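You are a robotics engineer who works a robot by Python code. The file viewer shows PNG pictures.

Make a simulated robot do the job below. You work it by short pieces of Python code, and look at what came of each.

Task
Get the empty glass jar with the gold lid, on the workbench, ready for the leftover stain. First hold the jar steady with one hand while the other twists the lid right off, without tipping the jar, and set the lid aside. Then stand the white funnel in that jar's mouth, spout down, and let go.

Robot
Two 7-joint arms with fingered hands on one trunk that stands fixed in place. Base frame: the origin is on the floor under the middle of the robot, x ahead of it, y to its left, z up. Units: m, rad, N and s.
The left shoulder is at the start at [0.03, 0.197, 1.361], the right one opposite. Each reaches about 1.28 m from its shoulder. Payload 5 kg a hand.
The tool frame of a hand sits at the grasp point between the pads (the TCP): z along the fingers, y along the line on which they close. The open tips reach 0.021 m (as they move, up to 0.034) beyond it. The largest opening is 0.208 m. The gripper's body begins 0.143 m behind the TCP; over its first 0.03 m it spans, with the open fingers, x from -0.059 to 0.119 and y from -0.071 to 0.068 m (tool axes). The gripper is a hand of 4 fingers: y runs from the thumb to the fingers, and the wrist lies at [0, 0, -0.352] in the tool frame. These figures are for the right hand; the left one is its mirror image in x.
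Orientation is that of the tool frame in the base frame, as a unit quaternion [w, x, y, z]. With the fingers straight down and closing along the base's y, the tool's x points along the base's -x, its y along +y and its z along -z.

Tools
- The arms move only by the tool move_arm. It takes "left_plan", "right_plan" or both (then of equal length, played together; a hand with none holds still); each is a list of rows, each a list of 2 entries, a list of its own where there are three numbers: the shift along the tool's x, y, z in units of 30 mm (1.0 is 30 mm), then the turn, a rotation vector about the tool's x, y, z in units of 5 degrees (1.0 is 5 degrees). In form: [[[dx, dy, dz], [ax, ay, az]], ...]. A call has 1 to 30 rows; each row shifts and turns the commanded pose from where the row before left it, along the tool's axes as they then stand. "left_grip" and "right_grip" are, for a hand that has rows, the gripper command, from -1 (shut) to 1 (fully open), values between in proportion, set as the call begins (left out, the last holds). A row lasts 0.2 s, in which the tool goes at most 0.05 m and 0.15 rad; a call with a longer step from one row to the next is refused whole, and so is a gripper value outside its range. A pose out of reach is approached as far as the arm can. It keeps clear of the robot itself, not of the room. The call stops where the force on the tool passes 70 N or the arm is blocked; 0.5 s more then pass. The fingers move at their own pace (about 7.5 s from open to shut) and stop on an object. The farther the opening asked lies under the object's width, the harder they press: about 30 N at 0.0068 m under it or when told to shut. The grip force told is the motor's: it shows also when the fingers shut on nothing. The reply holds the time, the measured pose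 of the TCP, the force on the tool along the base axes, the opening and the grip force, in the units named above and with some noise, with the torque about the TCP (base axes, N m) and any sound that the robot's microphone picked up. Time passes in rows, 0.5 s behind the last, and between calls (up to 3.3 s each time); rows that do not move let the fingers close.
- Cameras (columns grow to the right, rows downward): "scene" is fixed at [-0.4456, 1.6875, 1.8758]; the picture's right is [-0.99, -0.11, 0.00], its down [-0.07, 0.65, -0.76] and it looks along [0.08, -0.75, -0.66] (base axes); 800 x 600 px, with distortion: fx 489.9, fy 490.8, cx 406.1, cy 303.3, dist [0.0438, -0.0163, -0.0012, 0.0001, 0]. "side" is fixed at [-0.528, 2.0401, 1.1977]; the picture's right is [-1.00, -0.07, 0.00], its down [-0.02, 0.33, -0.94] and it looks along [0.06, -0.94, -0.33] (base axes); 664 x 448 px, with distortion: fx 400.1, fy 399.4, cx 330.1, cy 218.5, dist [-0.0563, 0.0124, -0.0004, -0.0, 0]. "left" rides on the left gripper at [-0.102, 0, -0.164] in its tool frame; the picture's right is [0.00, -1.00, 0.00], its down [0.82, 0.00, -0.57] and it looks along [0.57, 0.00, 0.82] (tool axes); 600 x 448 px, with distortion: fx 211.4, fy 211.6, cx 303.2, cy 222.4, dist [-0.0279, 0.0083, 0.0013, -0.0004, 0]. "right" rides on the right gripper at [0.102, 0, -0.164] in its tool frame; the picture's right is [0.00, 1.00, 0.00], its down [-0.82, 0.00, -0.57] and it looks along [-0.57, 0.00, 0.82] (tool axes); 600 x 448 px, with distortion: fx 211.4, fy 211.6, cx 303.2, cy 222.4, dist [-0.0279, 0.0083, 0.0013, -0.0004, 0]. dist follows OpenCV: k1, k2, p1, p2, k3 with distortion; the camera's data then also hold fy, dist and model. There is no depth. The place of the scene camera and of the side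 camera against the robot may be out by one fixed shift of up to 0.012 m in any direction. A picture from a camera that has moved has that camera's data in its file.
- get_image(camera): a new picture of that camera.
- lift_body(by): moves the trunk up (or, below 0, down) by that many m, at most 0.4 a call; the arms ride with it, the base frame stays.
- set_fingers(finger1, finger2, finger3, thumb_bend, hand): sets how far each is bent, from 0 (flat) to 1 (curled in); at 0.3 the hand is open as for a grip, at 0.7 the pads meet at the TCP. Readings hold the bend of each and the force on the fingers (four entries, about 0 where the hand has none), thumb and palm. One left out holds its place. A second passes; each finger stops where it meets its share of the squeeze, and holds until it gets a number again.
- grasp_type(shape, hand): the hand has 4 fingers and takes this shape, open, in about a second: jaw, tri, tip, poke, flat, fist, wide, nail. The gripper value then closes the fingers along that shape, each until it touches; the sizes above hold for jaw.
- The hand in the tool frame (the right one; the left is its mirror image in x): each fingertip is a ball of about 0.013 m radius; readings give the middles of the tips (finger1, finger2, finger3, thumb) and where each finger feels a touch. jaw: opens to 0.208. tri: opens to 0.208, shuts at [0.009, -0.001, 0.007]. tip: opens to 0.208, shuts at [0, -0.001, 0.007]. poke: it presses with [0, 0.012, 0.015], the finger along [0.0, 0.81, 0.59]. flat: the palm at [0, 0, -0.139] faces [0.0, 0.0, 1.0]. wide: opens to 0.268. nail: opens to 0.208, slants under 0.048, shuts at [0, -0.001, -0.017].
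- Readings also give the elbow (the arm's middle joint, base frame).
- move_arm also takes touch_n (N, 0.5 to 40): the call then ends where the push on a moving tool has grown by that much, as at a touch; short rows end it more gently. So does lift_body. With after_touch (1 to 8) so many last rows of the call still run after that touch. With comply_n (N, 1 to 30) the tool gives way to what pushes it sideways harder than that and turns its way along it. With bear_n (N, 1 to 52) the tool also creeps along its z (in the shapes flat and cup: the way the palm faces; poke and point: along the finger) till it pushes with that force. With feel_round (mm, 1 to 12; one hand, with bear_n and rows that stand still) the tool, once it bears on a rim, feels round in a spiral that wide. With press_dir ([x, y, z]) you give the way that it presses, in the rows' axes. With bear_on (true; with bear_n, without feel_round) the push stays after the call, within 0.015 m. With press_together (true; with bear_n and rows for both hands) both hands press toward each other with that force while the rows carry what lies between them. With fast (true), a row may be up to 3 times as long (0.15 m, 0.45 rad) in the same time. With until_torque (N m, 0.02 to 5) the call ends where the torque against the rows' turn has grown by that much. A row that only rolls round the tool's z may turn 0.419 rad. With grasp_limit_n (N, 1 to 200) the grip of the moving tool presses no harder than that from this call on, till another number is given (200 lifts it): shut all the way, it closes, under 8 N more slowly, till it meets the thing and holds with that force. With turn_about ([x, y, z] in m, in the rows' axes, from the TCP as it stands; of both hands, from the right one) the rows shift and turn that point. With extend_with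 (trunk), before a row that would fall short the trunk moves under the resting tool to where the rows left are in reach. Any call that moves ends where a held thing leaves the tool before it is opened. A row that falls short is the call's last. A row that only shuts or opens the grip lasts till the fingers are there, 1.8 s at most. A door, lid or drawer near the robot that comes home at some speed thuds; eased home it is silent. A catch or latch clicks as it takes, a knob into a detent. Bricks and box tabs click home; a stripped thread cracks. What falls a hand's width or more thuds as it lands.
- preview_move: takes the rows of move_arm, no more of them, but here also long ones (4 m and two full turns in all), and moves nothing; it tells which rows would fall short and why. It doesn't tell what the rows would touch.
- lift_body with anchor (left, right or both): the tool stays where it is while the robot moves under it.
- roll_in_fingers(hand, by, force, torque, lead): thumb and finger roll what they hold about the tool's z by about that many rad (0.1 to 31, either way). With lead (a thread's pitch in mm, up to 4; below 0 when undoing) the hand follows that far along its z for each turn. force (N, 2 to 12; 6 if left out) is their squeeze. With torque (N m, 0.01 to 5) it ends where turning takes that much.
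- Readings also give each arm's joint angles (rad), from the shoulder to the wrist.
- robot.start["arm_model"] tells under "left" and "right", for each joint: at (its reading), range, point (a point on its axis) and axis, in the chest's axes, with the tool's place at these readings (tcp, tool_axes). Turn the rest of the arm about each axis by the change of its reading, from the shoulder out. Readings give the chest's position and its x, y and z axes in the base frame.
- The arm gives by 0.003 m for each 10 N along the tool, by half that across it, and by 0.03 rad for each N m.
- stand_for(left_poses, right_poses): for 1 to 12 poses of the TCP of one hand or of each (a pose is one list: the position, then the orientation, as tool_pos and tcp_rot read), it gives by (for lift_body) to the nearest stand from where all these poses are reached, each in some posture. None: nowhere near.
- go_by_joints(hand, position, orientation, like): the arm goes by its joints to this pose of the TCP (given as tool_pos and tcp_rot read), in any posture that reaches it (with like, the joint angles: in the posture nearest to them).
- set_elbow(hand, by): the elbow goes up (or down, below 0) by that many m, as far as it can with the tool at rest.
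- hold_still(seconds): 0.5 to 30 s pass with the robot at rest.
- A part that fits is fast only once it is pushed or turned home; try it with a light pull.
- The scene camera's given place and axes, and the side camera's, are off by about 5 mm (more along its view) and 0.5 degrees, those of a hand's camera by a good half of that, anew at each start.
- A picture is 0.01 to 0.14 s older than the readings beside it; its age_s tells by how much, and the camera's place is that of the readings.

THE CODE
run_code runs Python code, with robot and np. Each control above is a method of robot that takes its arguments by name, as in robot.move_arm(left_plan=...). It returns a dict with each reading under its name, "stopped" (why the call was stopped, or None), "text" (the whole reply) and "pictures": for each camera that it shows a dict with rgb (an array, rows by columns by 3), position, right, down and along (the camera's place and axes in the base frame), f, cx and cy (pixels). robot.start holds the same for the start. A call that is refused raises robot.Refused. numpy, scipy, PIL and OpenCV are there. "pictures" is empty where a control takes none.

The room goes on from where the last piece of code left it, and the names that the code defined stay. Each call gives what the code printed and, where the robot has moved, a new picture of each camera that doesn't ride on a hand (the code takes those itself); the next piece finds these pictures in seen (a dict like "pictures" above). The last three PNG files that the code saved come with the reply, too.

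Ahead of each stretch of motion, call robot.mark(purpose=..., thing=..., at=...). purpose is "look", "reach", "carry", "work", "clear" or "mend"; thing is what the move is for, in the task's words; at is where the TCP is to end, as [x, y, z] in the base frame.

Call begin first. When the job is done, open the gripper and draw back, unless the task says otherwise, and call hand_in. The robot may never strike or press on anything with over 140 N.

Request:
begin()

```text
The code runs in /workdir/runs/start0.
clock: 0.0
left_tool_pos: [0.6874, 0.3097, 1.2311]
left_tcp_rot: [-0.001, 0.001, 1.0, 0.0]
left_ft_force: [0.4, -0.4, 0.7]
left_ft_torque: [0.03, 0.02, -0.05]
left_width: 0.2079
left_finger_force: 0.0
left_shape: jaw
left_bend: [0.3, 0.3, 0.3, 0.3]
left_finger forces: [0.0, 0.0, 0.1, 0.0, 0.1, 0.0]
left_fingertips: [[-0.0366, 0.1167, 0.0081], [-0.0004, 0.1164, 0.0082], [0.0372, 0.1177, 0.0086], [-0.0006, -0.12, 0.006]]
left_joint angles: [-0.023, 0.433, -0.089, 1.618, -0.353, 1.096, 1.676]
left_elbow: [0.2712, 0.338, 1.7515]
right_tool_pos: [0.6783, -0.3257, 1.1886]
right_tcp_rot: [0.0, 0.0, 1.0, 0.0]
right_ft_force: [0.2, 0.5, 0.6]
right_ft_torque: [0.01, -0.01, -0.03]
right_width: 0.2082
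right_finger_force: 0.0
right_shape: jaw
right_bend: [0.3, 0.3, 0.3, 0.3]
right_finger forces: [0.0, 0.0, 0.0, 0.0, 0.1, 0.0]
right_fingertips: [[0.0368, 0.1167, 0.0092], [-0.0006, 0.1153, 0.0093], [-0.0366, 0.116, 0.01], [-0.0006, -0.1185, 0.0054]]
right_joint angles: [-0.005, 0.452, -0.127, 1.674, -0.347, 1.005, -1.494]
right_elbow: [0.2798, -0.3404, 1.7465]
trunk travel left (down, up): [-0.213, 0.277]
chest position: [0.0063, 0.0007, 1.36]
chest axes: [[1.0, -0.0004, -0.004], [0.0004, 1.0, 0.0], [0.004, 0.0, 1.0]]
at 0 s; pictures: scene, side
```

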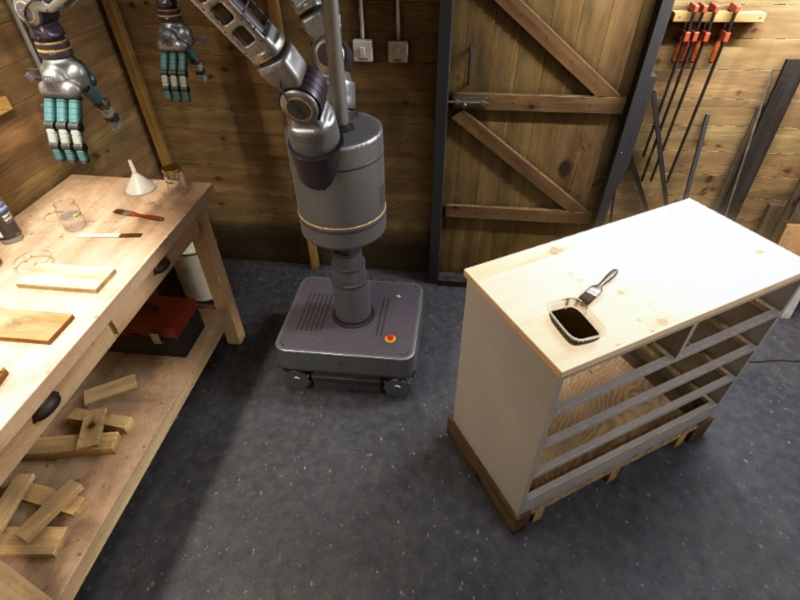

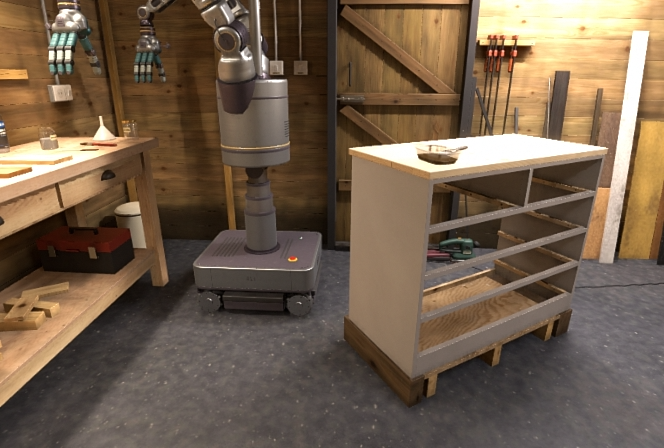

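```python
from PIL import Image
import cv2, json
print(robot.start.keys())
print(robot.start['arm_model'])
P={}
for c in ['scene','side','left','right']:
    r=robot.get_image(camera=c)
    P[c]=r['pictures'][c]
    print(c,{k:v for k,v in P[c].items() if k!='rgb'})
def save(p,name,crop=None,s=1):
    im=Image.fromarray(np.asarray(p['rgb']).astype(np.uint8))
    if crop: im=im.crop(crop)
    im=im.resize((int(im.width*s),int(im.height*s)),Image.BICUBIC)
    im.save(name)
save(P['left'],'l.png',None,2)
save(P['right'],'r.png',None,2)
save(P['scene'],'s.png',(0,120,240,300),5)
```

```text
dict_keys(['stopped', 'text', 'clock', 'left_tool_pos', 'left_tcp_rot', 'left_ft_force', 'left_ft_torque', 'left_width', 'left_finger_force', 'left_shape', 'left_bend', 'left_finger forces', 'left_fingertips', 'left_joint angles', 'left_elbow', 'right_tool_pos', 'right_tcp_rot', 'right_ft_force', 'right_ft_torque', 'right_width', 'right_finger_force', 'right_shape', 'right_bend', 'right_finger forces', 'right_fingertips', 'right_joint angles', 'right_elbow', 'trunk travel left (down, up)', 'chest position', 'chest axes', 'pictures', 'arm_model'])
{'left': {'at': [-0.02304, 0.43214, -0.08901, 1.6174, -0.35221, 1.09572, 1.67534], 'range': [[-2.25147, 2.25147], [-1.46608, 2.05949], [-2.56563, 2.56563], [0.03491, 2.56563], [-2.86234, 2.86234], [-2.00713, 2.00713], [-3.00197, 3.00197]], 'point': [[0.0253, 0.1358, -0.1654], [0.0246, 0.1968, 0.0018], [0.0842, 0.2402, 0.125], [0.2624, 0.338, 0.3946], [0.4075, 0.3377, 0.3669], [0.674, 0.3098, 0.2315], [0.6745, 0.3098, 0.1615]], 'axis': [[-0.0037, 0.3429, 0.9394], [0.0245, 0.9391, -0.3427], [-0.4152, -0.3023, -0.858], [-0.0565, 0.9499, -0.3073], [-0.8876, 0.0931, 0.4511], [0.1047, 0.9945, 0.0007], [-0.007, 0.0, 1.0]], 'slides': [False, False, False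, False, False, False, False], 'tcp': [0.6765, 0.3098, -0.1207], 'tool_axes': [[-1.0, 0.0003, -0.007], [0.0003, 1.0, 0.0], [0.007, 0.0, -1.0]]}, 'right': {'at': [-0.00576, 0.45256, -0.12723, 1.6736, -0.34802, 1.00461, -1.4933], 'range': [[-2.25147, 2.25147], [-1.46608, 2.05949], [-2.56563, 2.56563], [0.03491, 2.56563], [-2.86234, 2.86234], [-2.00713, 2.00713], [-3.00197, 3.00197]], 'point': [[0.0253, -0.1359, -0.1654], [0.0246, -0.1969, 0.0018], [0.0869, -0.2409, 0.1234], [0.2707, -0.3419, 0.388], [0.4127, -0.3455, 0.3474], [0.6666, -0.3258, 0.1882], [0.6671, -0.3258, 0.1182]], 'axis': [[0.0037, 0.3429, -0.9394], [-0.0071, 0.9393, 0.3429], [0.4339, -0.306, 0.8474], [0.1072, 0.9514, 0.2887], [0.8453, 0.0657, -0.5303], [-0.0777, 0.997, -0.0004], [0.0073, 0.0002, -1.0]], 'slides': [False, False, False, False, False, False, False], 'tcp': [0.6691, -0.3258, -0.164], 'tool_axes': [[-1.0, -0.0002, -0.0073], [-0.0002, 1.0, 0.0002], [0.0073, 0.0002, -1.0]]}}
scene {'position': array([-0.4456,  1.6875,  1.8758]), 'right': array([-0.9937, -0.1116,  0.    ]), 'down': array([-0.0732,  0.6515, -0.7551]), 'along': array([ 0.0843, -0.7504, -0.6556]), 'f': 489.9, 'cx': 406.1, 'cy': 303.3, 'fy': 490.8, 'dist': array([ 0.0438, -0.0163, -0.0012,  0.0001,  0.    ]), 'model': 'radial', 'age_s': 0.02}
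side {'position': array([-0.528 ,  2.0401,  1.1977]), 'right': array([-0.9976, -0.0686,  0.    ]), 'down': array([-0.0228,  0.3314, -0.9432]), 'along': array([ 0.0647, -0.941 , -0.3322]), 'f': 400.1, 'cx': 330.1, 'cy': 218.5, 'fy': 399.4, 'dist': array([-0.0563,  0.0124, -0.0004, -0.    ,  0.    ]), 'model': 'radial', 'age_s': 0.038}
left {'position': array([0.7882, 0.3101, 1.3956]), 'right': array([ 0.0029, -1.    ,  0.0014]), 'down': array([-0.82  , -0.0015,  0.5724]), 'along': array([-0.5724, -0.0029, -0.82  ]), 'f': 211.4, 'cx': 303.2, 'cy': 222.4, 'fy': 211.6, 'dist': array([-0.0279,  0.0083,  0.0013, -0.0004,  0.    ]), 'model': 'radial', 'age_s': 0.035}
right {'position': array([ 0.5773, -0.3245,  1.3525]), 'right': array([ 0.005,  1.   , -0.001]), 'down': array([ 0.8215, -0.0035,  0.5702]), 'along': array([ 0.5702, -0.0037, -0.8215]), 'f': 211.4, 'cx': 303.2, 'cy': 222.4, 'fy': 211.6, 'dist': array([-0.0279,  0.0083,  0.0013, -0.0004,  0.    ]), 'model': 'radial', 'age_s': 0.019}
at 0 s; pictures: l.png, r.png, s.png
```

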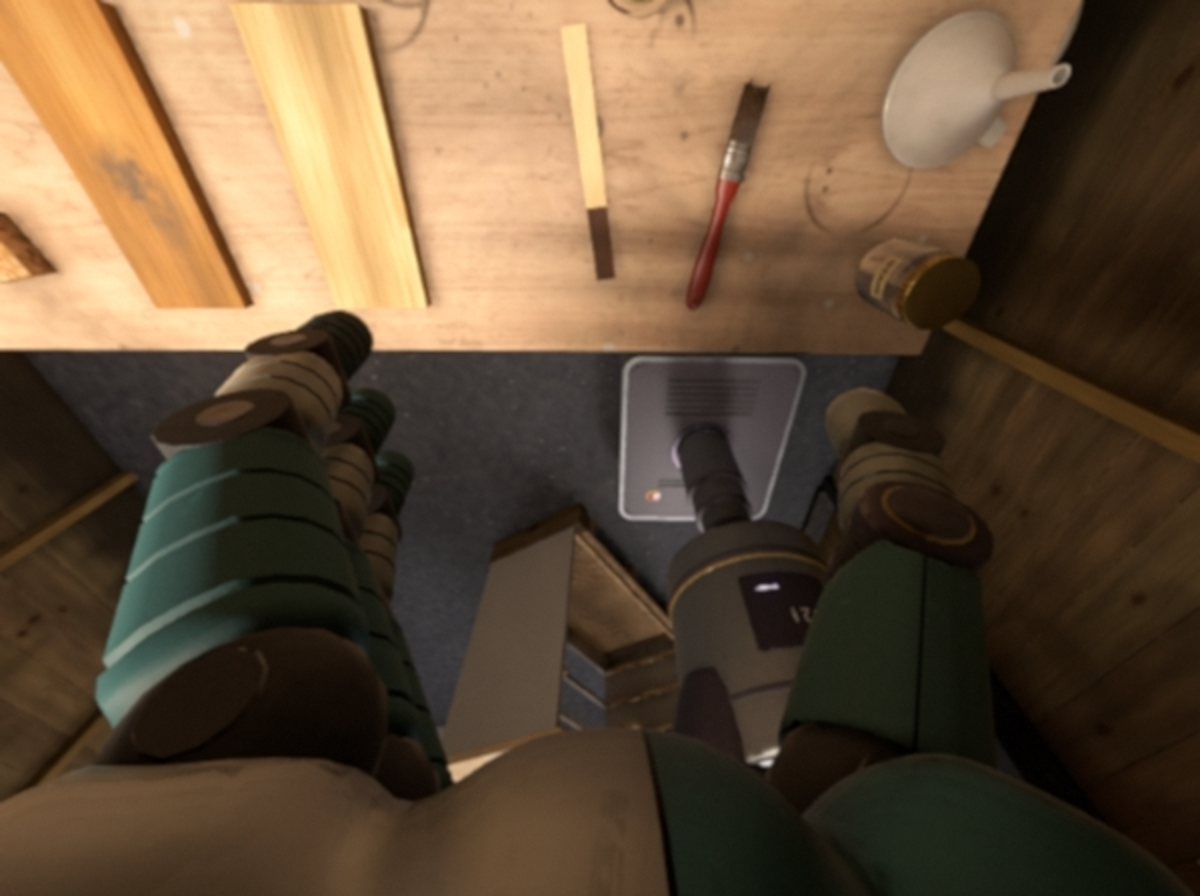

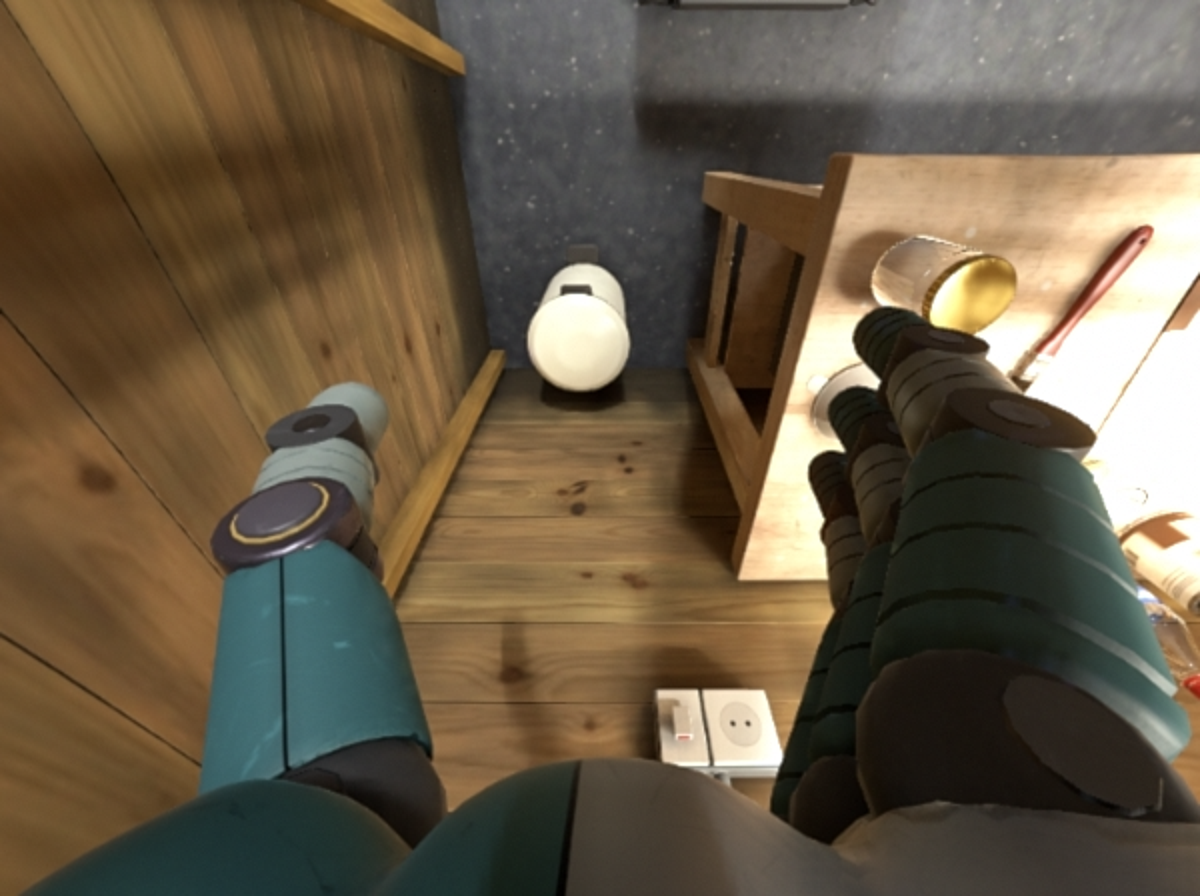

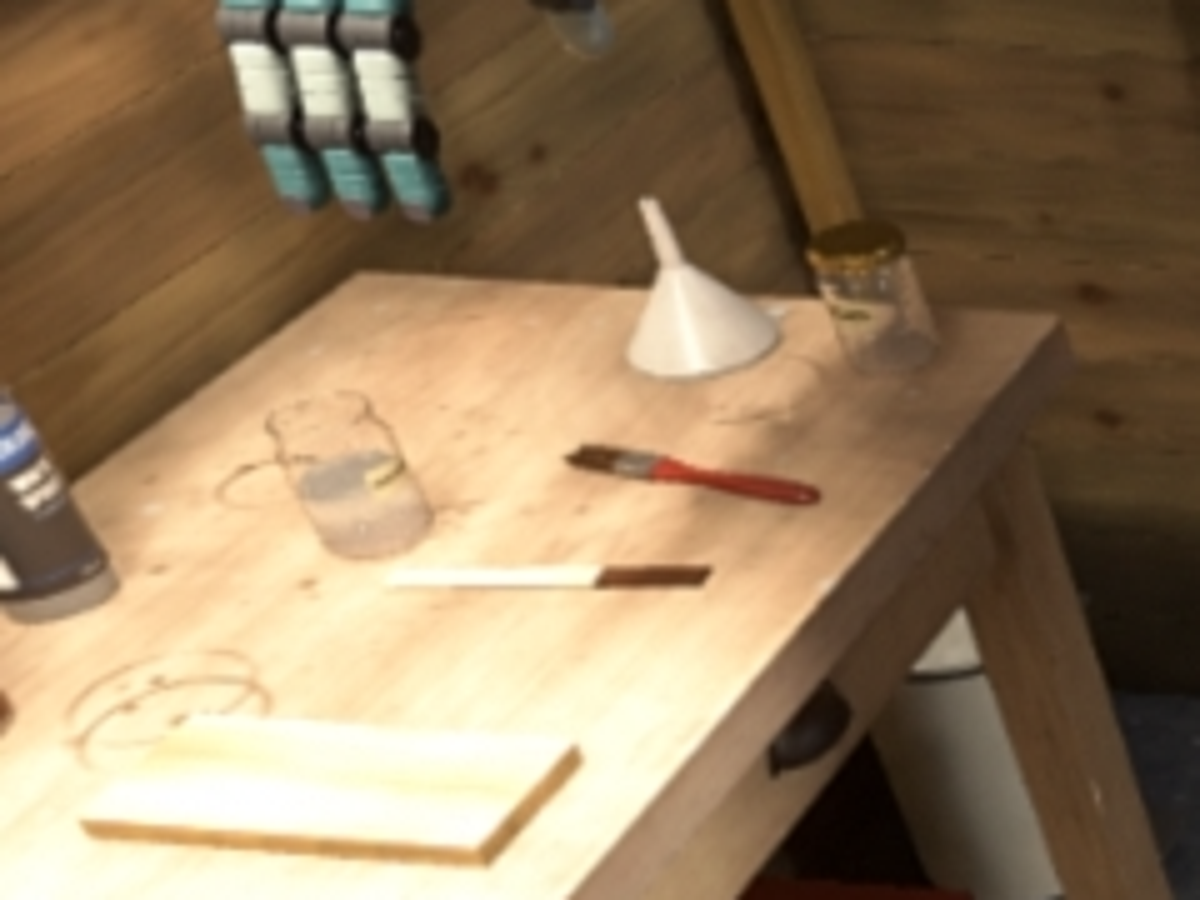

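```python
def K_of(p): return np.array([[p['f'],0,p['cx']],[0,p['fy'],p['cy']],[0,0,1.]])
def Rc(p): 
    R=np.array([p['right'],p['down'],p['along']],float).T
    u,s,vt=np.linalg.svd(R); return u@vt
def ray(p,u,v):
    x=cv2.undistortPoints(np.array([[[u,v]]],float),K_of(p),np.array(p['dist'],float))[0,0]
    d=Rc(p)@np.array([x[0],x[1],1.]); return np.array(p['position'],float),d/np.linalg.norm(d)
def proj(p,X):
    X=np.atleast_2d(np.array(X,float)); Xc=(X-np.array(p['position']))@Rc(p)
    uv,_=cv2.projectPoints(Xc,np.zeros(3),np.zeros(3),K_of(p),np.array(p['dist'],float)); return uv[:,0]
def tri(obs):
    A=np.zeros((3,3));b=np.zeros(3)
    for p,u,v in obs:
        o,d=ray(p,u,v);M=np.eye(3)-np.outer(d,d);A+=M;b+=M@o
    X=np.linalg.solve(A,b)
    return X,[np.round(proj(p,X)[0]-[u,v],1) for p,u,v in obs]
def onz(p,u,v,z):
    o,d=ray(p,u,v);return o+d*(z-o[2])/d[2]
from PIL import ImageDraw
def zoom(p,name,crop,s,pts=None,lines=None,grid=10,gamma=1.0):
    a=np.asarray(p['rgb']).astype(float)
    a=(255*(a/255)**gamma).astype(np.uint8)
    im=Image.fromarray(a).crop(crop);im=im.resize((im.width*s,im.height*s),Image.BICUBIC)
    d=ImageDraw.Draw(im)
    f=lambda u,v:((u+0.5-crop[0])*s,(v+0.5-crop[1])*s)
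    if grid:
        for u in range((crop[0]//grid+1)*grid,crop[2],grid):
            x,_=f(u,0);d.line([x,0,x,8],fill=(0,255,255));d.text((x+2,8),str(u),fill=(0,255,255))
        for v in range((crop[1]//grid+1)*grid,crop[3],grid):
            _,y=f(0,v);d.line([0,y,8,y],fill=(0,255,255));d.text((10,y-4),str(v),fill=(0,255,255))
    for L in (lines or []):
        uv=proj(p,L)
        for q in uv:
            x,y=f(*q); d.ellipse([x-1,y-1,x+1,y+1],fill=(0,255,0))
    for X in (pts if pts is not None else []):
        x,y=f(*proj(p,X)[0]);d.ellipse([x-3,y-3,x+3,y+3],outline=(255,0,0))
    im.save(name)
zoom(P['left'],'l.png',(410,0,560,190),6,gamma=0.7)
zoom(P['right'],'r.png',(390,60,540,230),6)
zoom(P['scene'],'s.png',(110,145,225,215),10,gamma=0.8)
```

```text
at 0 s; pictures: l.png, r.png, s.png
```

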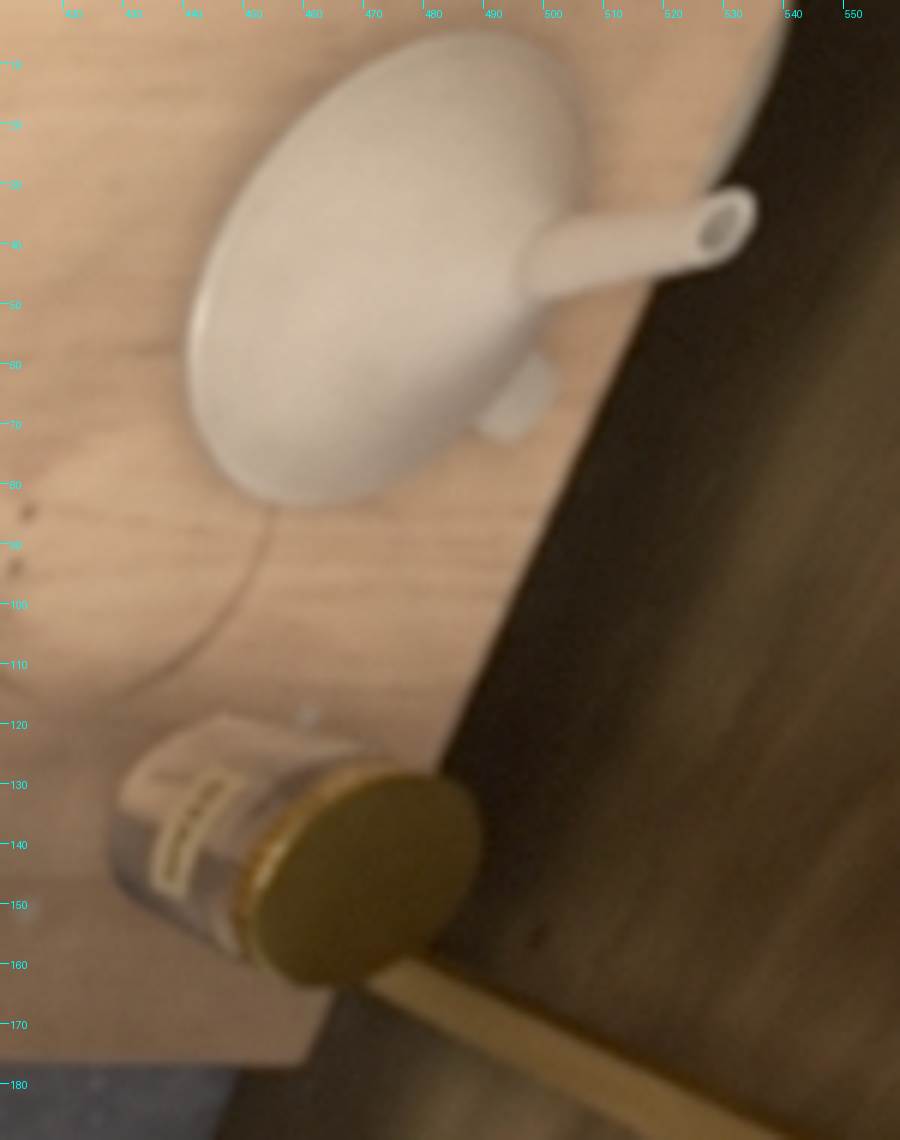

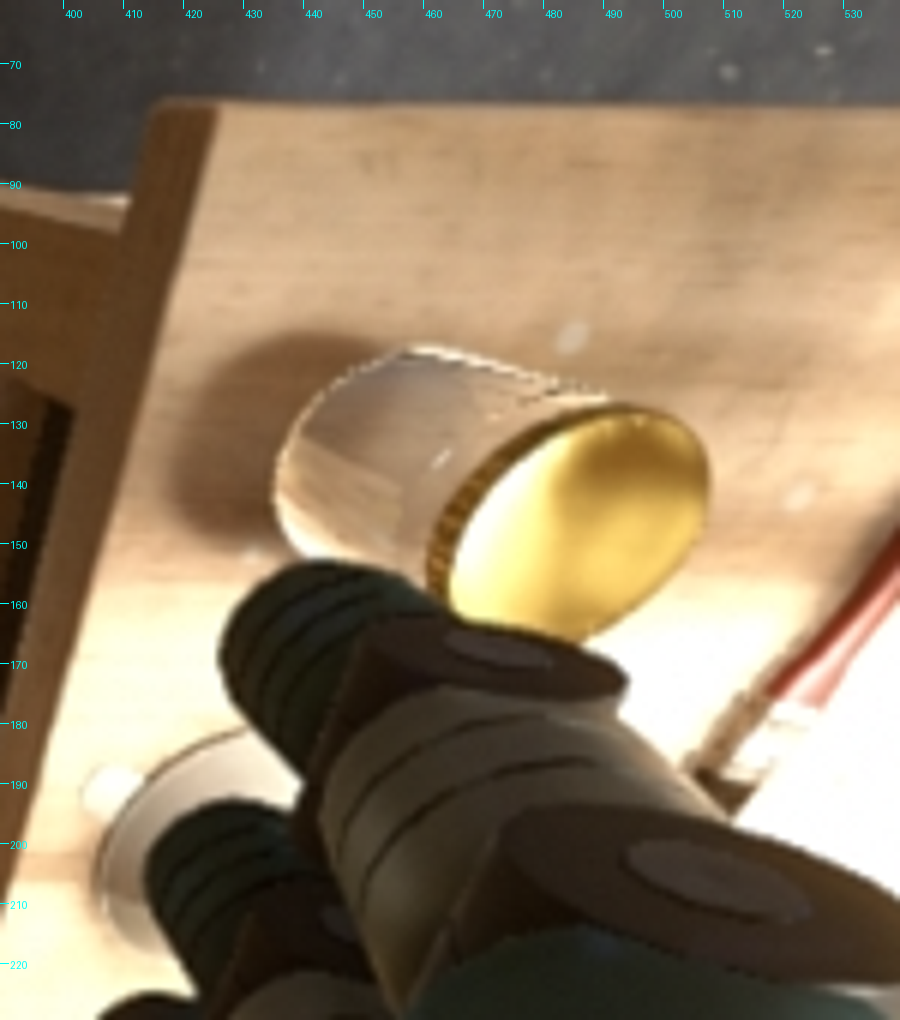

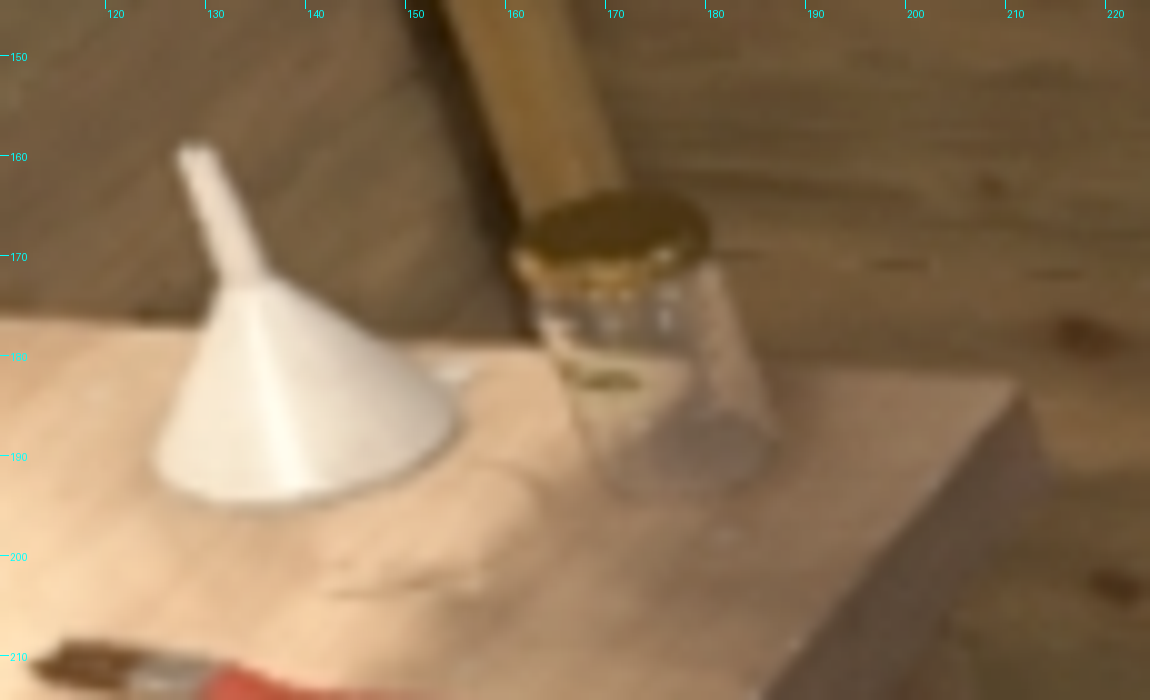

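```python
zoom(P['side'],'sd.png',(70,100,170,165),12,gamma=0.8)
zoom(P['right'],'r2.png',(420,100,520,180),11)
zoom(P['left'],'l2.png',(415,105,505,180),12,gamma=0.6)
```

```text
at 0 s; pictures: sd.png, r2.png, l2.png
```

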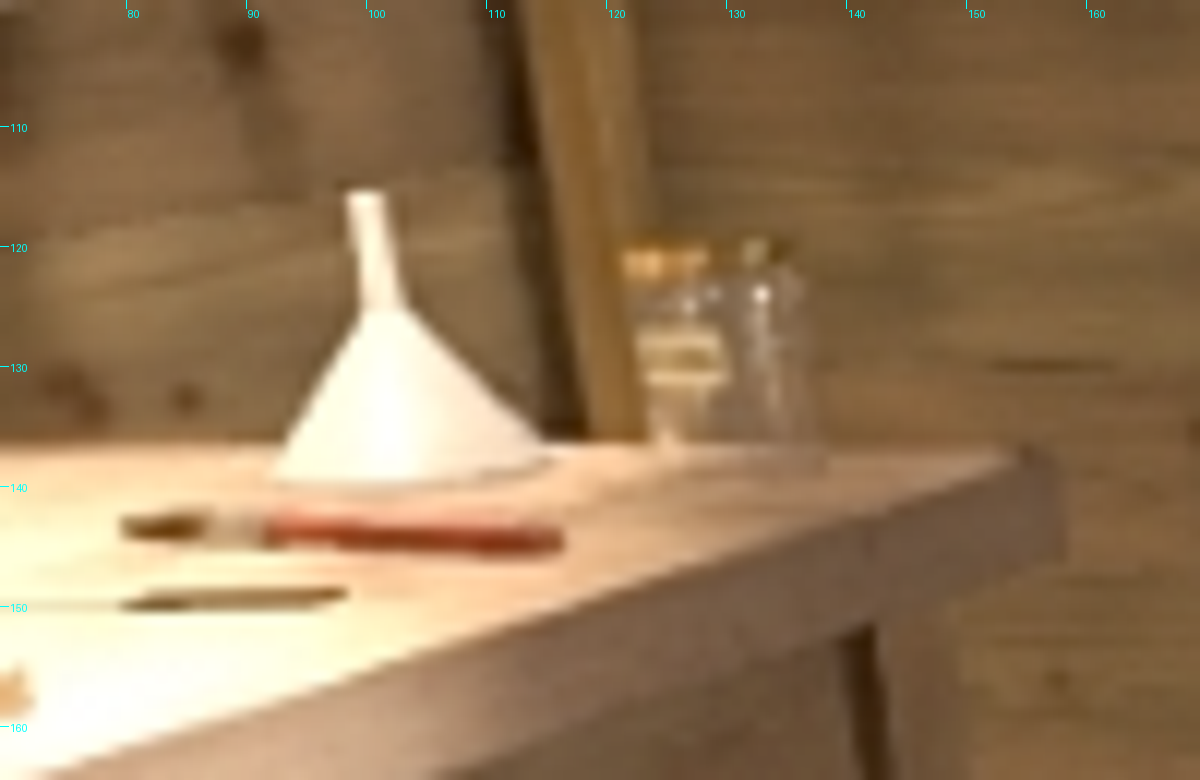

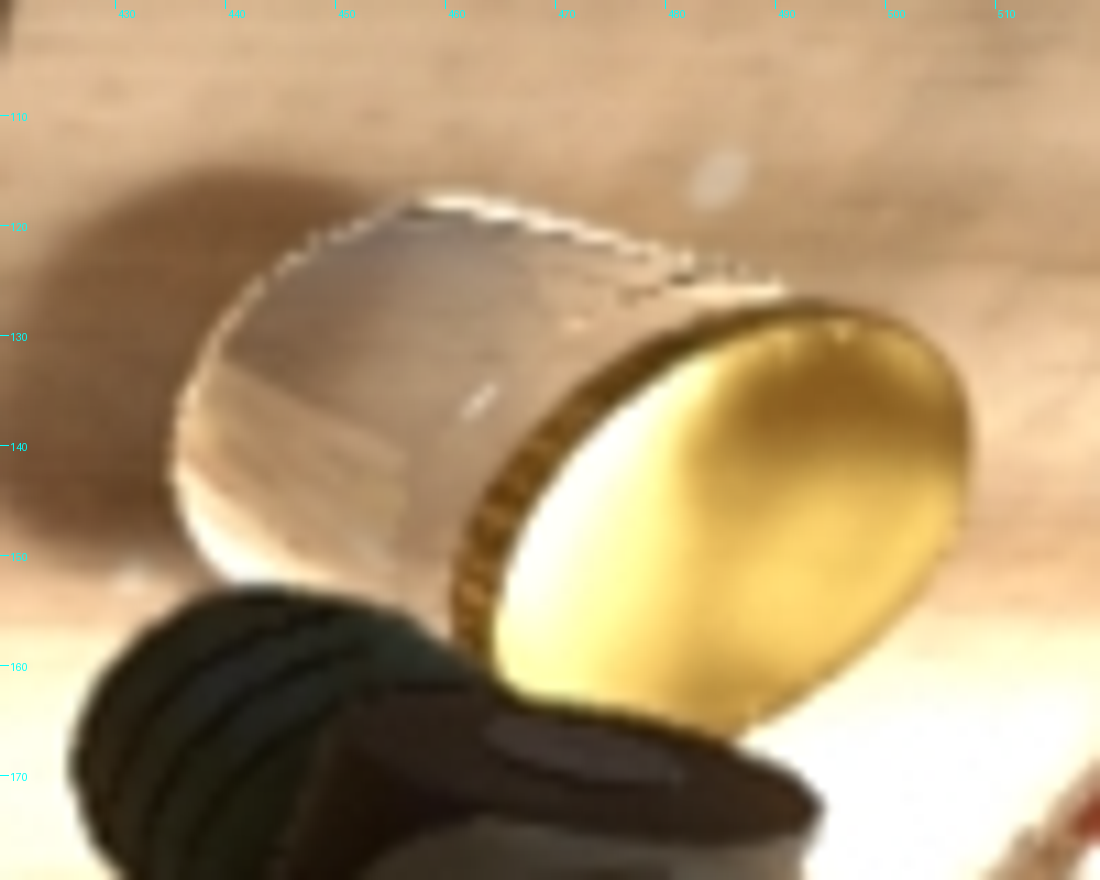

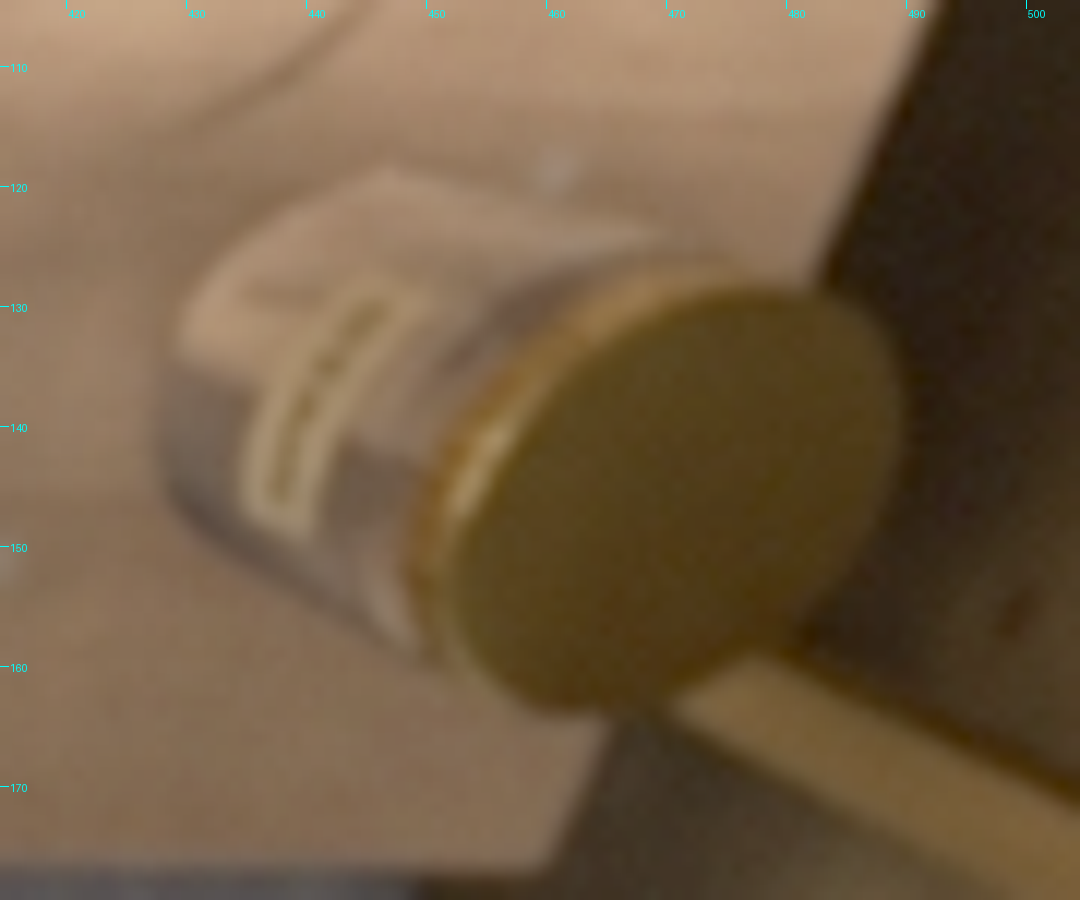

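```python
np.set_printoptions(precision=4,suppress=True)
L,R_,S,D=P['left'],P['right'],P['scene'],P['side']
print('corner',tri([(L,460,176.8),(R_,426,77),(S,211.3,182.8),(D,154.5,137.3)]))
print('corner LR',tri([(L,460,176.8),(R_,426,77)]))
print('spot',tri([(L,460.5,118.5),(R_,431.5,152)]))
print('spot2',tri([(L,413.5,151.5),(R_,484.8,115.7)]))
print('lid',tri([(L,470.5,146.3),(R_,486,148),(S,171,167.2),(D,128.5,119.8)]))
print('lid LR',tri([(L,470.5,146.3),(R_,486,148)]))
print('spout',tri([(L,530.3,37),(S,129,159.5),(D,99.8,115.5)]))
print('brush end',tri([(L,346.5,153),(R_,574,114.5),(S,163.5,219),(D,116.3,144.6)]))
```

```text
corner (array([ 0.5804, -0.0976,  0.895 ]), [array([2.5, 0.4]), array([2.2, 3. ]), array([-1.2,  1.3]), array([2. , 0.2])])
corner LR (array([ 0.5766, -0.0984,  0.8849]), [array([-0.2,  0.3]), array([-0.3,  0.5])])
spot (array([ 0.7143, -0.0418,  0.884 ]), [array([-0.2,  0.2]), array([-0.1,  0.2])])
spot2 (array([0.6403, 0.0428, 0.8844]), [array([-0.1,  0.1]), array([-0.1,  0.1])])
lid (array([ 0.6781, -0.0143,  0.9961]), [array([4.1, 3.2]), array([1.7, 2.5]), array([-0.7,  1.6]), array([0.5, 0.7])])
lid LR (array([ 0.679 , -0.0112,  0.9859]), [array([-0.9,  1.2]), array([-1. ,  1.3])])
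spout (array([ 0.8326, -0.0037,  1.0246]), [array([3.6, 2.9]), array([-0.9,  1.2]), array([-0.1, -0.1])])
brush end (array([0.6354, 0.2033, 0.9016]), [array([1.8, 2.2]), array([ 0.3, -0.1]), array([-1.5,  0.6]), array([-0.1,  0.4])])
at 0 s; pictures: none, as the robot has not moved
```

```python
from scipy.optimize import least_squares
def px(crop,s,pts): return [((x/s)+crop[0]-0.5,(y/s)+crop[1]-0.5) for x,y in pts]
lidL=px((415,105),12,[(750,288),(830,297),(885,345),(906,420),(890,490),(855,560),(810,620),(690,690),(580,716),(500,695),(455,630),(452,560),(490,470),(560,385),(650,315)])
lidR=px((420,100),11,[(830,308),(900,322),(955,375),(972,440),(955,530),(900,615),(830,680),(760,720),(500,670),(493,610),(520,530),(580,445),(660,375),(740,328)])
def fitc(obs,x0):
    def res(x):
        return np.array([np.linalg.norm(onz(p,u,v,x[2])[:2]-x[:2])-x[3] for p,pts in obs for u,v in pts])
    r=least_squares(res,x0);return r.x,np.std(r.fun)
def fitz(p,pts,z):
    Q=np.array([onz(p,u,v,z)[:2] for u,v in pts])
    r=least_squares(lambda x:np.linalg.norm(Q-x[:2],axis=1)-x[2],[*Q.mean(0),0.03]);return r.x,np.std(r.fun)
print(fitc([(L,lidL),(R_,lidR)],[0.68,-0.01,0.986,0.035]))
for z in (0.98,0.986,0.992):
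    print(z,fitz(L,lidL,z),fitz(R_,lidR,z))
footR=px((420,100),11,[(440,190),(380,205),(310,240),(245,295),(195,365),(172,440),(180,510),(215,570)])
footL=px((415,105),12,[(395,168),(310,200),(240,250),(180,315),(158,400),(165,480),(200,540)])
print('foot',fitz(R_,footR,0.885),fitz(L,footL,0.885))
funL=px((410,0),6,[(470,30),(400,48),(330,92),(265,160),(215,240),(190,330),(192,410),(225,475),(300,505),(370,490),(530,48),(570,100),(585,170)])
print('funnel',fitz(L,funL,0.886),fitz(L,funL,0.89))
funR=px((390,60),6,[(250,728),(190,750),(140,790),(105,840),(98,890),(120,930)])
print('funnelR',fitz(R_,funR,0.886))
print('tab',onz(L,497,67,0.887),onz(R_,408,191,0.887))
for z in (1.0,1.01,1.02,1.03):print(z,onz(L,530.3,37,z))
def circ(c,z,r,n=60): 
    a=np.linspace(0,2*np.pi,n,endpoint=False);return np.c_[c[0]+r*np.cos(a),c[1]+r*np.sin(a),np.full(n,z)]
for n,(u,v) in dict(brush0=(346.5,153),brush1=(379,42),stick0=(302,139),stick1=(287,13),b0=(214,152),b1=(180,2),jar2=(318,0)).items(): print(n,onz(L,u,v,0.888))
for n,(u,v) in dict(jar2=(75,226),bottle=(12,239),corner_back=(71,174.5),corner=(211.3,182.8),jar=(177.8,190),funnel=(140,189)).items(): print(n,onz(S,u,v,0.898))
```

```text
(array([ 0.6791, -0.0116,  0.9875,  0.0341]), np.float64(0.0008124349551738097))
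0.98 (array([ 0.6779, -0.0178,  0.0343]), np.float64(0.00048791919264634323)) (array([ 0.6803, -0.0049,  0.035 ]), np.float64(0.00037876545714652537))
0.986 (array([ 0.6795, -0.0131,  0.0338]), np.float64(0.0004808751234550983)) (array([ 0.6786, -0.01  ,  0.0344]), np.float64(0.00037266453703140555))
0.992 (array([ 0.6811, -0.0083,  0.0333]), np.float64(0.0004738310542638754)) (array([ 0.6769, -0.0152,  0.0338]), np.float64(0.0003665636169162902))
foot (array([ 0.6799, -0.0064,  0.0374]), np.float64(0.0003061718933873712)) (array([ 0.6782, -0.0165,  0.0364]), np.float64(0.0006978830746082531))
funnel (array([ 0.8375, -0.0118,  0.0573]), np.float64(0.0002994943144815996)) (array([ 0.8371, -0.0092,  0.0568]), np.float64(0.0002971434956866163))
funnelR (array([ 0.8359, -0.0098,  0.0552]), np.float64(0.00043472710955182474))
tab [ 0.8085 -0.0733  0.887 ] [ 0.8079 -0.0698  0.887 ]
1.0 [ 0.8387 -0.0174  1.    ]
1.01 [ 0.8374 -0.0091  1.01  ]
1.02 [ 0.8362 -0.0008  1.02  ]
1.03 [0.8349 0.0074 1.03  ]
brush0 [0.6365 0.2053 0.888 ]
brush1 [0.8435 0.1684 0.888 ]
stick0 [0.6683 0.3117 0.888 ]
stick1 [0.882  0.3379 0.888 ]
b0 [0.6387 0.5221 0.888 ]
b1 [0.8958 0.5212 0.888 ]
jar2 [0.8985 0.2842 0.888 ]
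jar2 [0.9256 0.2786 0.898 ]
bottle [1.0864 0.3841 0.898 ]
corner_back [ 1.1864 -0.0981  0.898 ]
corner [ 0.5769 -0.1036  0.898 ]
jar [ 0.6853 -0.0268  0.898 ]
funnel [ 0.839  -0.0152  0.898 ]
at 0 s; pictures: none, as the robot has not moved
```

```python
from scipy.spatial.transform import Rotation as Ro, Slerp
AM=robot.start['arm_model']
def q2R(q): return Ro.from_quat([q[1],q[2],q[3],q[0]]).as_matrix()
def R2q(R): 
    q=Ro.from_matrix(R).as_quat(); return [float(q[3]),float(q[0]),float(q[1]),float(q[2])]
st=robot.start
def fk(h,q,s=None):
    s=s or st
    m=AM[h];R=np.eye(3);t=np.zeros(3);pts=[]
    for i in range(7):
        a=np.array(m['axis'][i]);a=a/np.linalg.norm(a);p=np.array(m['point'][i])
        pts.append(R@p+t)
        Ri=Ro.from_rotvec(a*(q[i]-m['at'][i])).as_matrix()
        t=R@(p-Ri@p)+t;R=R@Ri
    C=np.array(s['chest axes']).T;c=np.array(s['chest position'])
    return C@(R@np.array(m['tcp'])+t)+c, C@R@np.array(m['tool_axes']).T, [C@p+c for p in pts]
def ik(h,p,R,q0,w=0.02):
    lo,hi=np.array(AM[h]['range']).T
    def res(q):
        pp,RR,_=fk(h,q)
        return np.r_[(pp-p)*3,Ro.from_matrix(RR@R.T).as_rotvec(),w*(q-q0)]
    r=least_squares(res,np.clip(q0,lo+1e-3,hi-1e-3),bounds=(lo,hi))
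    return r.x,np.linalg.norm(r.fun[:6])
def Rside(phi,up=1,pitch=0):
    z=np.array([np.cos(phi)*np.cos(pitch),np.sin(phi)*np.cos(pitch),-np.sin(pitch)])
    x=np.array([0,0,up*1.]);x=x-z*(x@z);x/=np.linalg.norm(x);return np.c_[x,np.cross(z,x),z]
R0=np.diag([-1.,1,-1])
def Rz(a): return Ro.from_rotvec([0,0,a]).as_matrix()
def Rdown(yaw): return Rz(yaw)@R0
def track(h,q,p0,Ra,p1,Rb,n=12):
    sl=Slerp([0,1],Ro.from_matrix([Ra,Rb]))
    for t in np.linspace(0,1,n+1)[1:]:
        q,e=ik(h,p0+(p1-p0)*t,sl(t).as_matrix(),q)
    return q,e
for h in ('left','right'): print(fk(h,st[h+'_joint angles'])[:2])
J=np.array([0.679,-0.0115]);ZT=0.886;F=np.array([0.837,-0.010])
qr=np.array(st['right_joint angles']);pr=np.array(st['right_tool_pos'])
for up in (1,-1):
  for phi in (30,45,60,75,90):
    q,e=track('right',qr,pr,R0,np.r_[J,ZT+0.055],Rside(np.radians(phi),up))
    print(up,phi,q.round(2),round(e,4),fk('right',q)[2][3].round(2))
ql=np.array(st['left_joint angles']);pl=np.array(st['left_tool_pos'])
q,e=track('left',ql,pl,R0,np.r_[J,0.99],R0);print(q,e)
print('walls',onz(R_,250,183,0),onz(R_,236,60,0),onz(R_,340,184,0))
```

```text
(array([0.682 , 0.3102, 1.2358]), array([[-1.    ,  0.0009,  0.0014],
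       [ 0.0009,  1.    ,  0.0007],
       [-0.0014,  0.0007, -1.    ]]))
(array([ 0.6742, -0.3254,  1.1934]), array([[-1.    ,  0.0006,  0.0028],
       [ 0.0006,  1.    ,  0.0012],
       [-0.0028,  0.0012, -1.    ]]))
1 30 [ 0.99  1.57  0.49  2.07  2.01  1.05 -2.52] 0.0002 [ 0.31 -0.55  1.19]
1 45 [ 0.95  1.45  0.46  1.96  1.69  0.87 -2.11] 0.0003 [ 0.32 -0.56  1.25]
1 60 [ 0.83  1.36  0.37  1.79  1.33  0.92 -1.66] 0.0002 [ 0.36 -0.54  1.3 ]
1 75 [ 0.68  1.35  0.26  1.56  1.06  1.1  -1.32] 0.0001 [ 0.41 -0.49  1.32]
1 90 [ 0.55  1.41  0.19  1.28  0.86  1.34 -1.07] 0.0 [ 0.44 -0.44  1.31]
-1 30 [ 0.18  1.43 -0.16  2.08 -0.73 -1.78 -1.99] 0.0002 [ 0.5  -0.29  1.35]
-1 45 [ 0.72  1.36  0.24  1.96 -1.33 -1.13 -2.06] 0.0002 [ 0.39 -0.51  1.31]
-1 60 [ 1.5   2.06  1.23  1.85 -1.01  0.54 -3.  ] 0.0666 [ 0.1 -0.5  1. ]
-1 75 [ 1.36  2.06  1.39  1.67 -0.95  0.9  -3.  ] 0.1062 [ 0.16 -0.49  1.01]
-1 90 [ 1.17  2.06  1.54  1.44 -0.93  1.24 -3.  ] 0.1518 [ 0.23 -0.47  1.02]
[-0.3534  0.9098 -0.0958  1.6725 -0.4057  0.7061  2.1911] 3.758864720077992e-05
walls [ 1.1829 -0.6968  0.    ] [ 0.4984 -0.6705  0.    ] [ 1.1934 -0.0739  0.    ]
at 0 s; pictures: none, as the robot has not moved
```

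```python
print('stud',onz(R_,232,36,0),onz(R_,232,27,0),onz(R_,222,36,0),'scene stud',onz(S,315,268,0.0), 'wall',onz(S,260,262,0.0))
CMD={h:(np.array(st[h+'_tool_pos'],float),q2R(st[h+'_tcp_rot'])) for h in ('left','right')}
def rows_of(start,poses):
    p,R=start;rows=[]
    for p1,R1 in poses:
        rows.append([(R.T@(p1-p)/0.03).tolist(),(Ro.from_matrix(R.T@R1).as_rotvec()/np.radians(5)).tolist()]);p,R=p1,R1
    return rows
def ease(n,a=0.25):
    t=(np.arange(n)+0.5)/n;v=np.minimum(1,np.minimum(t,1-t)/a+0.15) if a>0 else np.ones(n);s=np.cumsum(v);return s/s[-1]
def bez(pts,t):
    pts=[np.array(p,float) for p in pts]
    while len(pts)>1: pts=[a+(b-a)*t for a,b in zip(pts,pts[1:])]
    return pts[0]
def path(start,pts,R1,n,a=0.25,rend=1.0):
    sl=Slerp([0,1],Ro.from_matrix([start[1],R1]))
    return [(bez([start[0]]+list(pts),t),sl(min(1,t/rend)).as_matrix()) for t in ease(n,a)]
def lim(rows): return max(np.linalg.norm(r[0])*0.03 for r in rows),max(np.linalg.norm(r[1])*np.radians(5) for r in rows)
def handpts(h,yf=(0.117,0.117,0.117),yt=-0.119):
    sg=1 if h=='right' else -1;Q=[]
    for x,y in zip((0.037,0,-0.037),yf):
        for t in np.linspace(0,1,9): Q.append([sg*x,0.065+(y-0.065)*min(1,t*1.35),-0.139+0.155*t,0.017 if t<0.9 else 0.013])
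    for t in np.linspace(0,1,9): Q.append([0,-0.06+(yt+0.06)*min(1,t*1.35),-0.139+0.153*t,0.018 if t<0.9 else 0.015])
    for x in(-0.043,0,0.043):
        for y in(-0.055,0,0.055):
            for z in(-0.16,-0.2):Q.append([x,y,z,0.02])
    Q.append([sg*0.1,0,-0.168,0.027])
    for z in(-0.25,-0.3,-0.352):Q.append([0,0,z,0.06])
    return np.array(Q)
def world(Q,pose): return np.c_[Q[:,:3]@pose[1].T+pose[0],Q[:,3]]
def clear(W):
    X=W[:,:3];r=W[:,3]
    d=np.maximum(np.maximum(np.array([0.577,-0.098,0.0])-X,X-np.array([1.19,2,ZT])),0)
    bench=(np.linalg.norm(d,axis=1)-r).min()
    rj=np.linalg.norm(X[:,:2]-J,axis=1);jar=(np.hypot(np.maximum(rj-0.0365,0),np.maximum(X[:,2]-0.9875,0))-r).min()
    rf=np.linalg.norm(X[:,:2]-F,axis=1);hs=np.linspace(0,0.124,32);rs=np.maximum(0.057-hs*0.667,0.009)
    fun=(np.min(np.hypot(np.maximum(rf[:,None]-rs,0),X[:,2:3]-ZT-hs),axis=1)-r).min()
    return np.array([bench,jar,fun]).round(3)
def hh(A,B): return round((np.linalg.norm(A[:,None,:3]-B[None,:,:3],axis=2)-A[:,None,3]-B[None,:,3]).min(),3)
PHI=np.radians(65);RH=Rside(PHI,1);zH=RH[:,2]
hold=np.r_[J,0.947]-0.016*zH
pre=hold-0.085*zH+[0,0,0.02]
n1=22
pR=path(CMD['right'],[pre-0.09*zH+[0,0,0.05],pre],RH,n1,a=0.15,rend=0.95)
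rR=rows_of(CMD['right'],pR);print(lim(rR))
YAW0=-4.85
L1=np.array([0.679,0.07,1.15])
s=ease(n1,0.2);sr=ease(n1,0.05)
pL=[(bez([CMD['left'][0],L1],t),Rdown(-3.14*u)) for t,u in zip(s,sr)]
rL=rows_of(CMD['left'],pL);print(lim(rL))
q=qr.copy()
for a,b in zip(pR,pL):
    A=world(handpts('right'),a);B=world(handpts('left'),b);q,e=ik('right',a[0],a[1],q)
    print(a[0].round(3),clear(A),hh(A,B),'miny',(A[:,1]-A[:,3]).min().round(3),q.round(2),fk('right',q)[2][3].round(2))
r=robot.preview_move(left_plan=rL,right_plan=rR);print(r)
```

```text
stud [ 0.4034 -0.6732  0.    ] [ 0.3703 -0.6668  0.    ] [ 0.4029 -0.7222  0.    ] scene stud [ 0.409  -0.7341  0.    ] wall [ 0.7752 -0.7562  0.    ]
(np.float64(0.02210980184097926), np.float64(0.1266849097853879))
(np.float64(0.01344141607361973), np.float64(0.1480497213887703))
[ 0.676 -0.321  1.183] [0.29  0.227 0.259] 0.359 miny -0.459 [ 0.01  0.48 -0.12  1.66 -0.32  1.01 -1.49] [ 0.29 -0.34  1.74]
[ 0.671 -0.313  1.173] [0.282 0.218 0.251] 0.346 miny -0.451 [ 0.04  0.5  -0.11  1.64 -0.26  1.03 -1.49] [ 0.3  -0.35  1.73]
[ 0.665 -0.3    1.158] [0.27  0.205 0.238] 0.33 miny -0.438 [ 0.08  0.53 -0.1   1.62 -0.18  1.05 -1.48] [ 0.31 -0.35  1.72]
[ 0.658 -0.286  1.142] [0.258 0.192 0.226] 0.315 miny -0.432 [ 0.12  0.56 -0.09  1.61 -0.09  1.08 -1.47] [ 0.32 -0.36  1.71]
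[ 0.652 -0.273  1.127] [0.246 0.18  0.213] 0.304 miny -0.449 [ 0.17  0.59 -0.07  1.6  -0.    1.09 -1.46] [ 0.33 -0.37  1.69]
[ 0.646 -0.26   1.112] [0.234 0.169 0.202] 0.297 miny -0.467 [ 0.22  0.63 -0.06  1.59  0.08  1.11 -1.45] [ 0.34 -0.39  1.68]
[ 0.641 -0.247  1.098] [0.222 0.159 0.191] 0.295 miny -0.484 [ 0.26  0.66 -0.04  1.58  0.16  1.12 -1.44] [ 0.35 -0.4   1.66]
[ 0.637 -0.235  1.084] [0.21  0.149 0.182] 0.296 miny -0.5 [ 0.31  0.69 -0.02  1.58  0.24  1.13 -1.43] [ 0.35 -0.41  1.64]
[ 0.633 -0.223  1.071] [0.198 0.14  0.173] 0.298 miny -0.515 [ 0.36  0.73 -0.01  1.59  0.32  1.14 -1.42] [ 0.36 -0.43  1.63]
[ 0.63  -0.211  1.059] [0.185 0.132 0.165] 0.287 miny -0.527 [ 0.41  0.77  0.01  1.59  0.4   1.14 -1.42] [ 0.36 -0.44  1.61]
[ 0.628 -0.199  1.047] [0.166 0.125 0.158] 0.272 miny -0.538 [ 0.46  0.8   0.03  1.61  0.48  1.15 -1.41] [ 0.37 -0.45  1.59]
[ 0.626 -0.188  1.036] [0.144 0.118 0.152] 0.242 miny -0.545 [ 0.51  0.84  0.05  1.62  0.56  1.15 -1.41] [ 0.37 -0.47  1.57]
[ 0.625 -0.177  1.026] [0.126 0.112 0.148] 0.213 miny -0.55 [ 0.56  0.88  0.07  1.63  0.63  1.14 -1.41] [ 0.37 -0.48  1.54]
[ 0.624 -0.167  1.016] [0.11  0.107 0.146] 0.188 miny -0.552 [ 0.6   0.93  0.09  1.65  0.71  1.14 -1.41] [ 0.37 -0.5   1.52]
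[ 0.624 -0.157  1.007] [0.097 0.103 0.145] 0.167 miny -0.55 [ 0.65  0.97  0.11  1.67  0.78  1.14 -1.42] [ 0.37 -0.51  1.5 ]
[ 0.625 -0.147  0.999] [0.089 0.1   0.137] 0.151 miny -0.544 [ 0.69  1.01  0.13  1.7   0.86  1.13 -1.43] [ 0.36 -0.52  1.47]
[ 0.626 -0.137  0.991] [0.085 0.099 0.128] 0.142 miny -0.535 [ 0.74  1.06  0.15  1.72  0.94  1.13 -1.44] [ 0.36 -0.54  1.45]
[ 0.628 -0.128  0.984] [0.079 0.099 0.12 ] 0.14 miny -0.523 [ 0.78  1.11  0.18  1.75  1.01  1.12 -1.45] [ 0.35 -0.55  1.42]
[ 0.63  -0.119  0.977] [0.066 0.1   0.111] 0.145 miny -0.506 [ 0.82  1.16  0.2   1.77  1.09  1.12 -1.47] [ 0.35 -0.56  1.39]
[ 0.633 -0.111  0.972] [0.055 0.1   0.104] 0.148 miny -0.49 [ 0.85  1.2   0.23  1.79  1.16  1.11 -1.49] [ 0.34 -0.56  1.37]
[ 0.635 -0.106  0.969] [0.049 0.097 0.098] 0.139 miny -0.485 [ 0.85  1.21  0.23  1.79  1.16  1.11 -1.49] [ 0.34 -0.56  1.37]
[ 0.636 -0.103  0.967] [0.046 0.095 0.095] 0.136 miny -0.482 [ 0.84  1.22  0.23  1.79  1.16  1.1  -1.49] [ 0.35 -0.56  1.36]
{'stopped': None, 'text': 'every row is in reach\nleft fingertips at the last pose, as now bent (base frame): [[0.641, -0.047, 1.144], [0.678, -0.047, 1.144], [0.715, -0.047, 1.144], [0.677, 0.19, 1.146]]\nright fingertips at the last pose, as now bent (base frame): [[0.744, -0.144, 1.005], [0.745, -0.144, 0.968], [0.745, -0.144, 0.931], [0.53, -0.047, 0.968]]', 'every row is in reach': '', 'left fingertips at the last pose, as now bent (base frame)': [[0.641, -0.047, 1.144], [0.678, -0.047, 1.144], [0.715, -0.047, 1.144], [0.677, 0.19, 1.146]], 'right fingertips at the last pose, as now bent (base frame)': [[0.744, -0.144, 1.005], [0.745, -0.144, 0.968], [0.745, -0.144, 0.931], [0.53, -0.047, 0.968]], 'pictures': {}}
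at 0 s; pictures: scene, side
```

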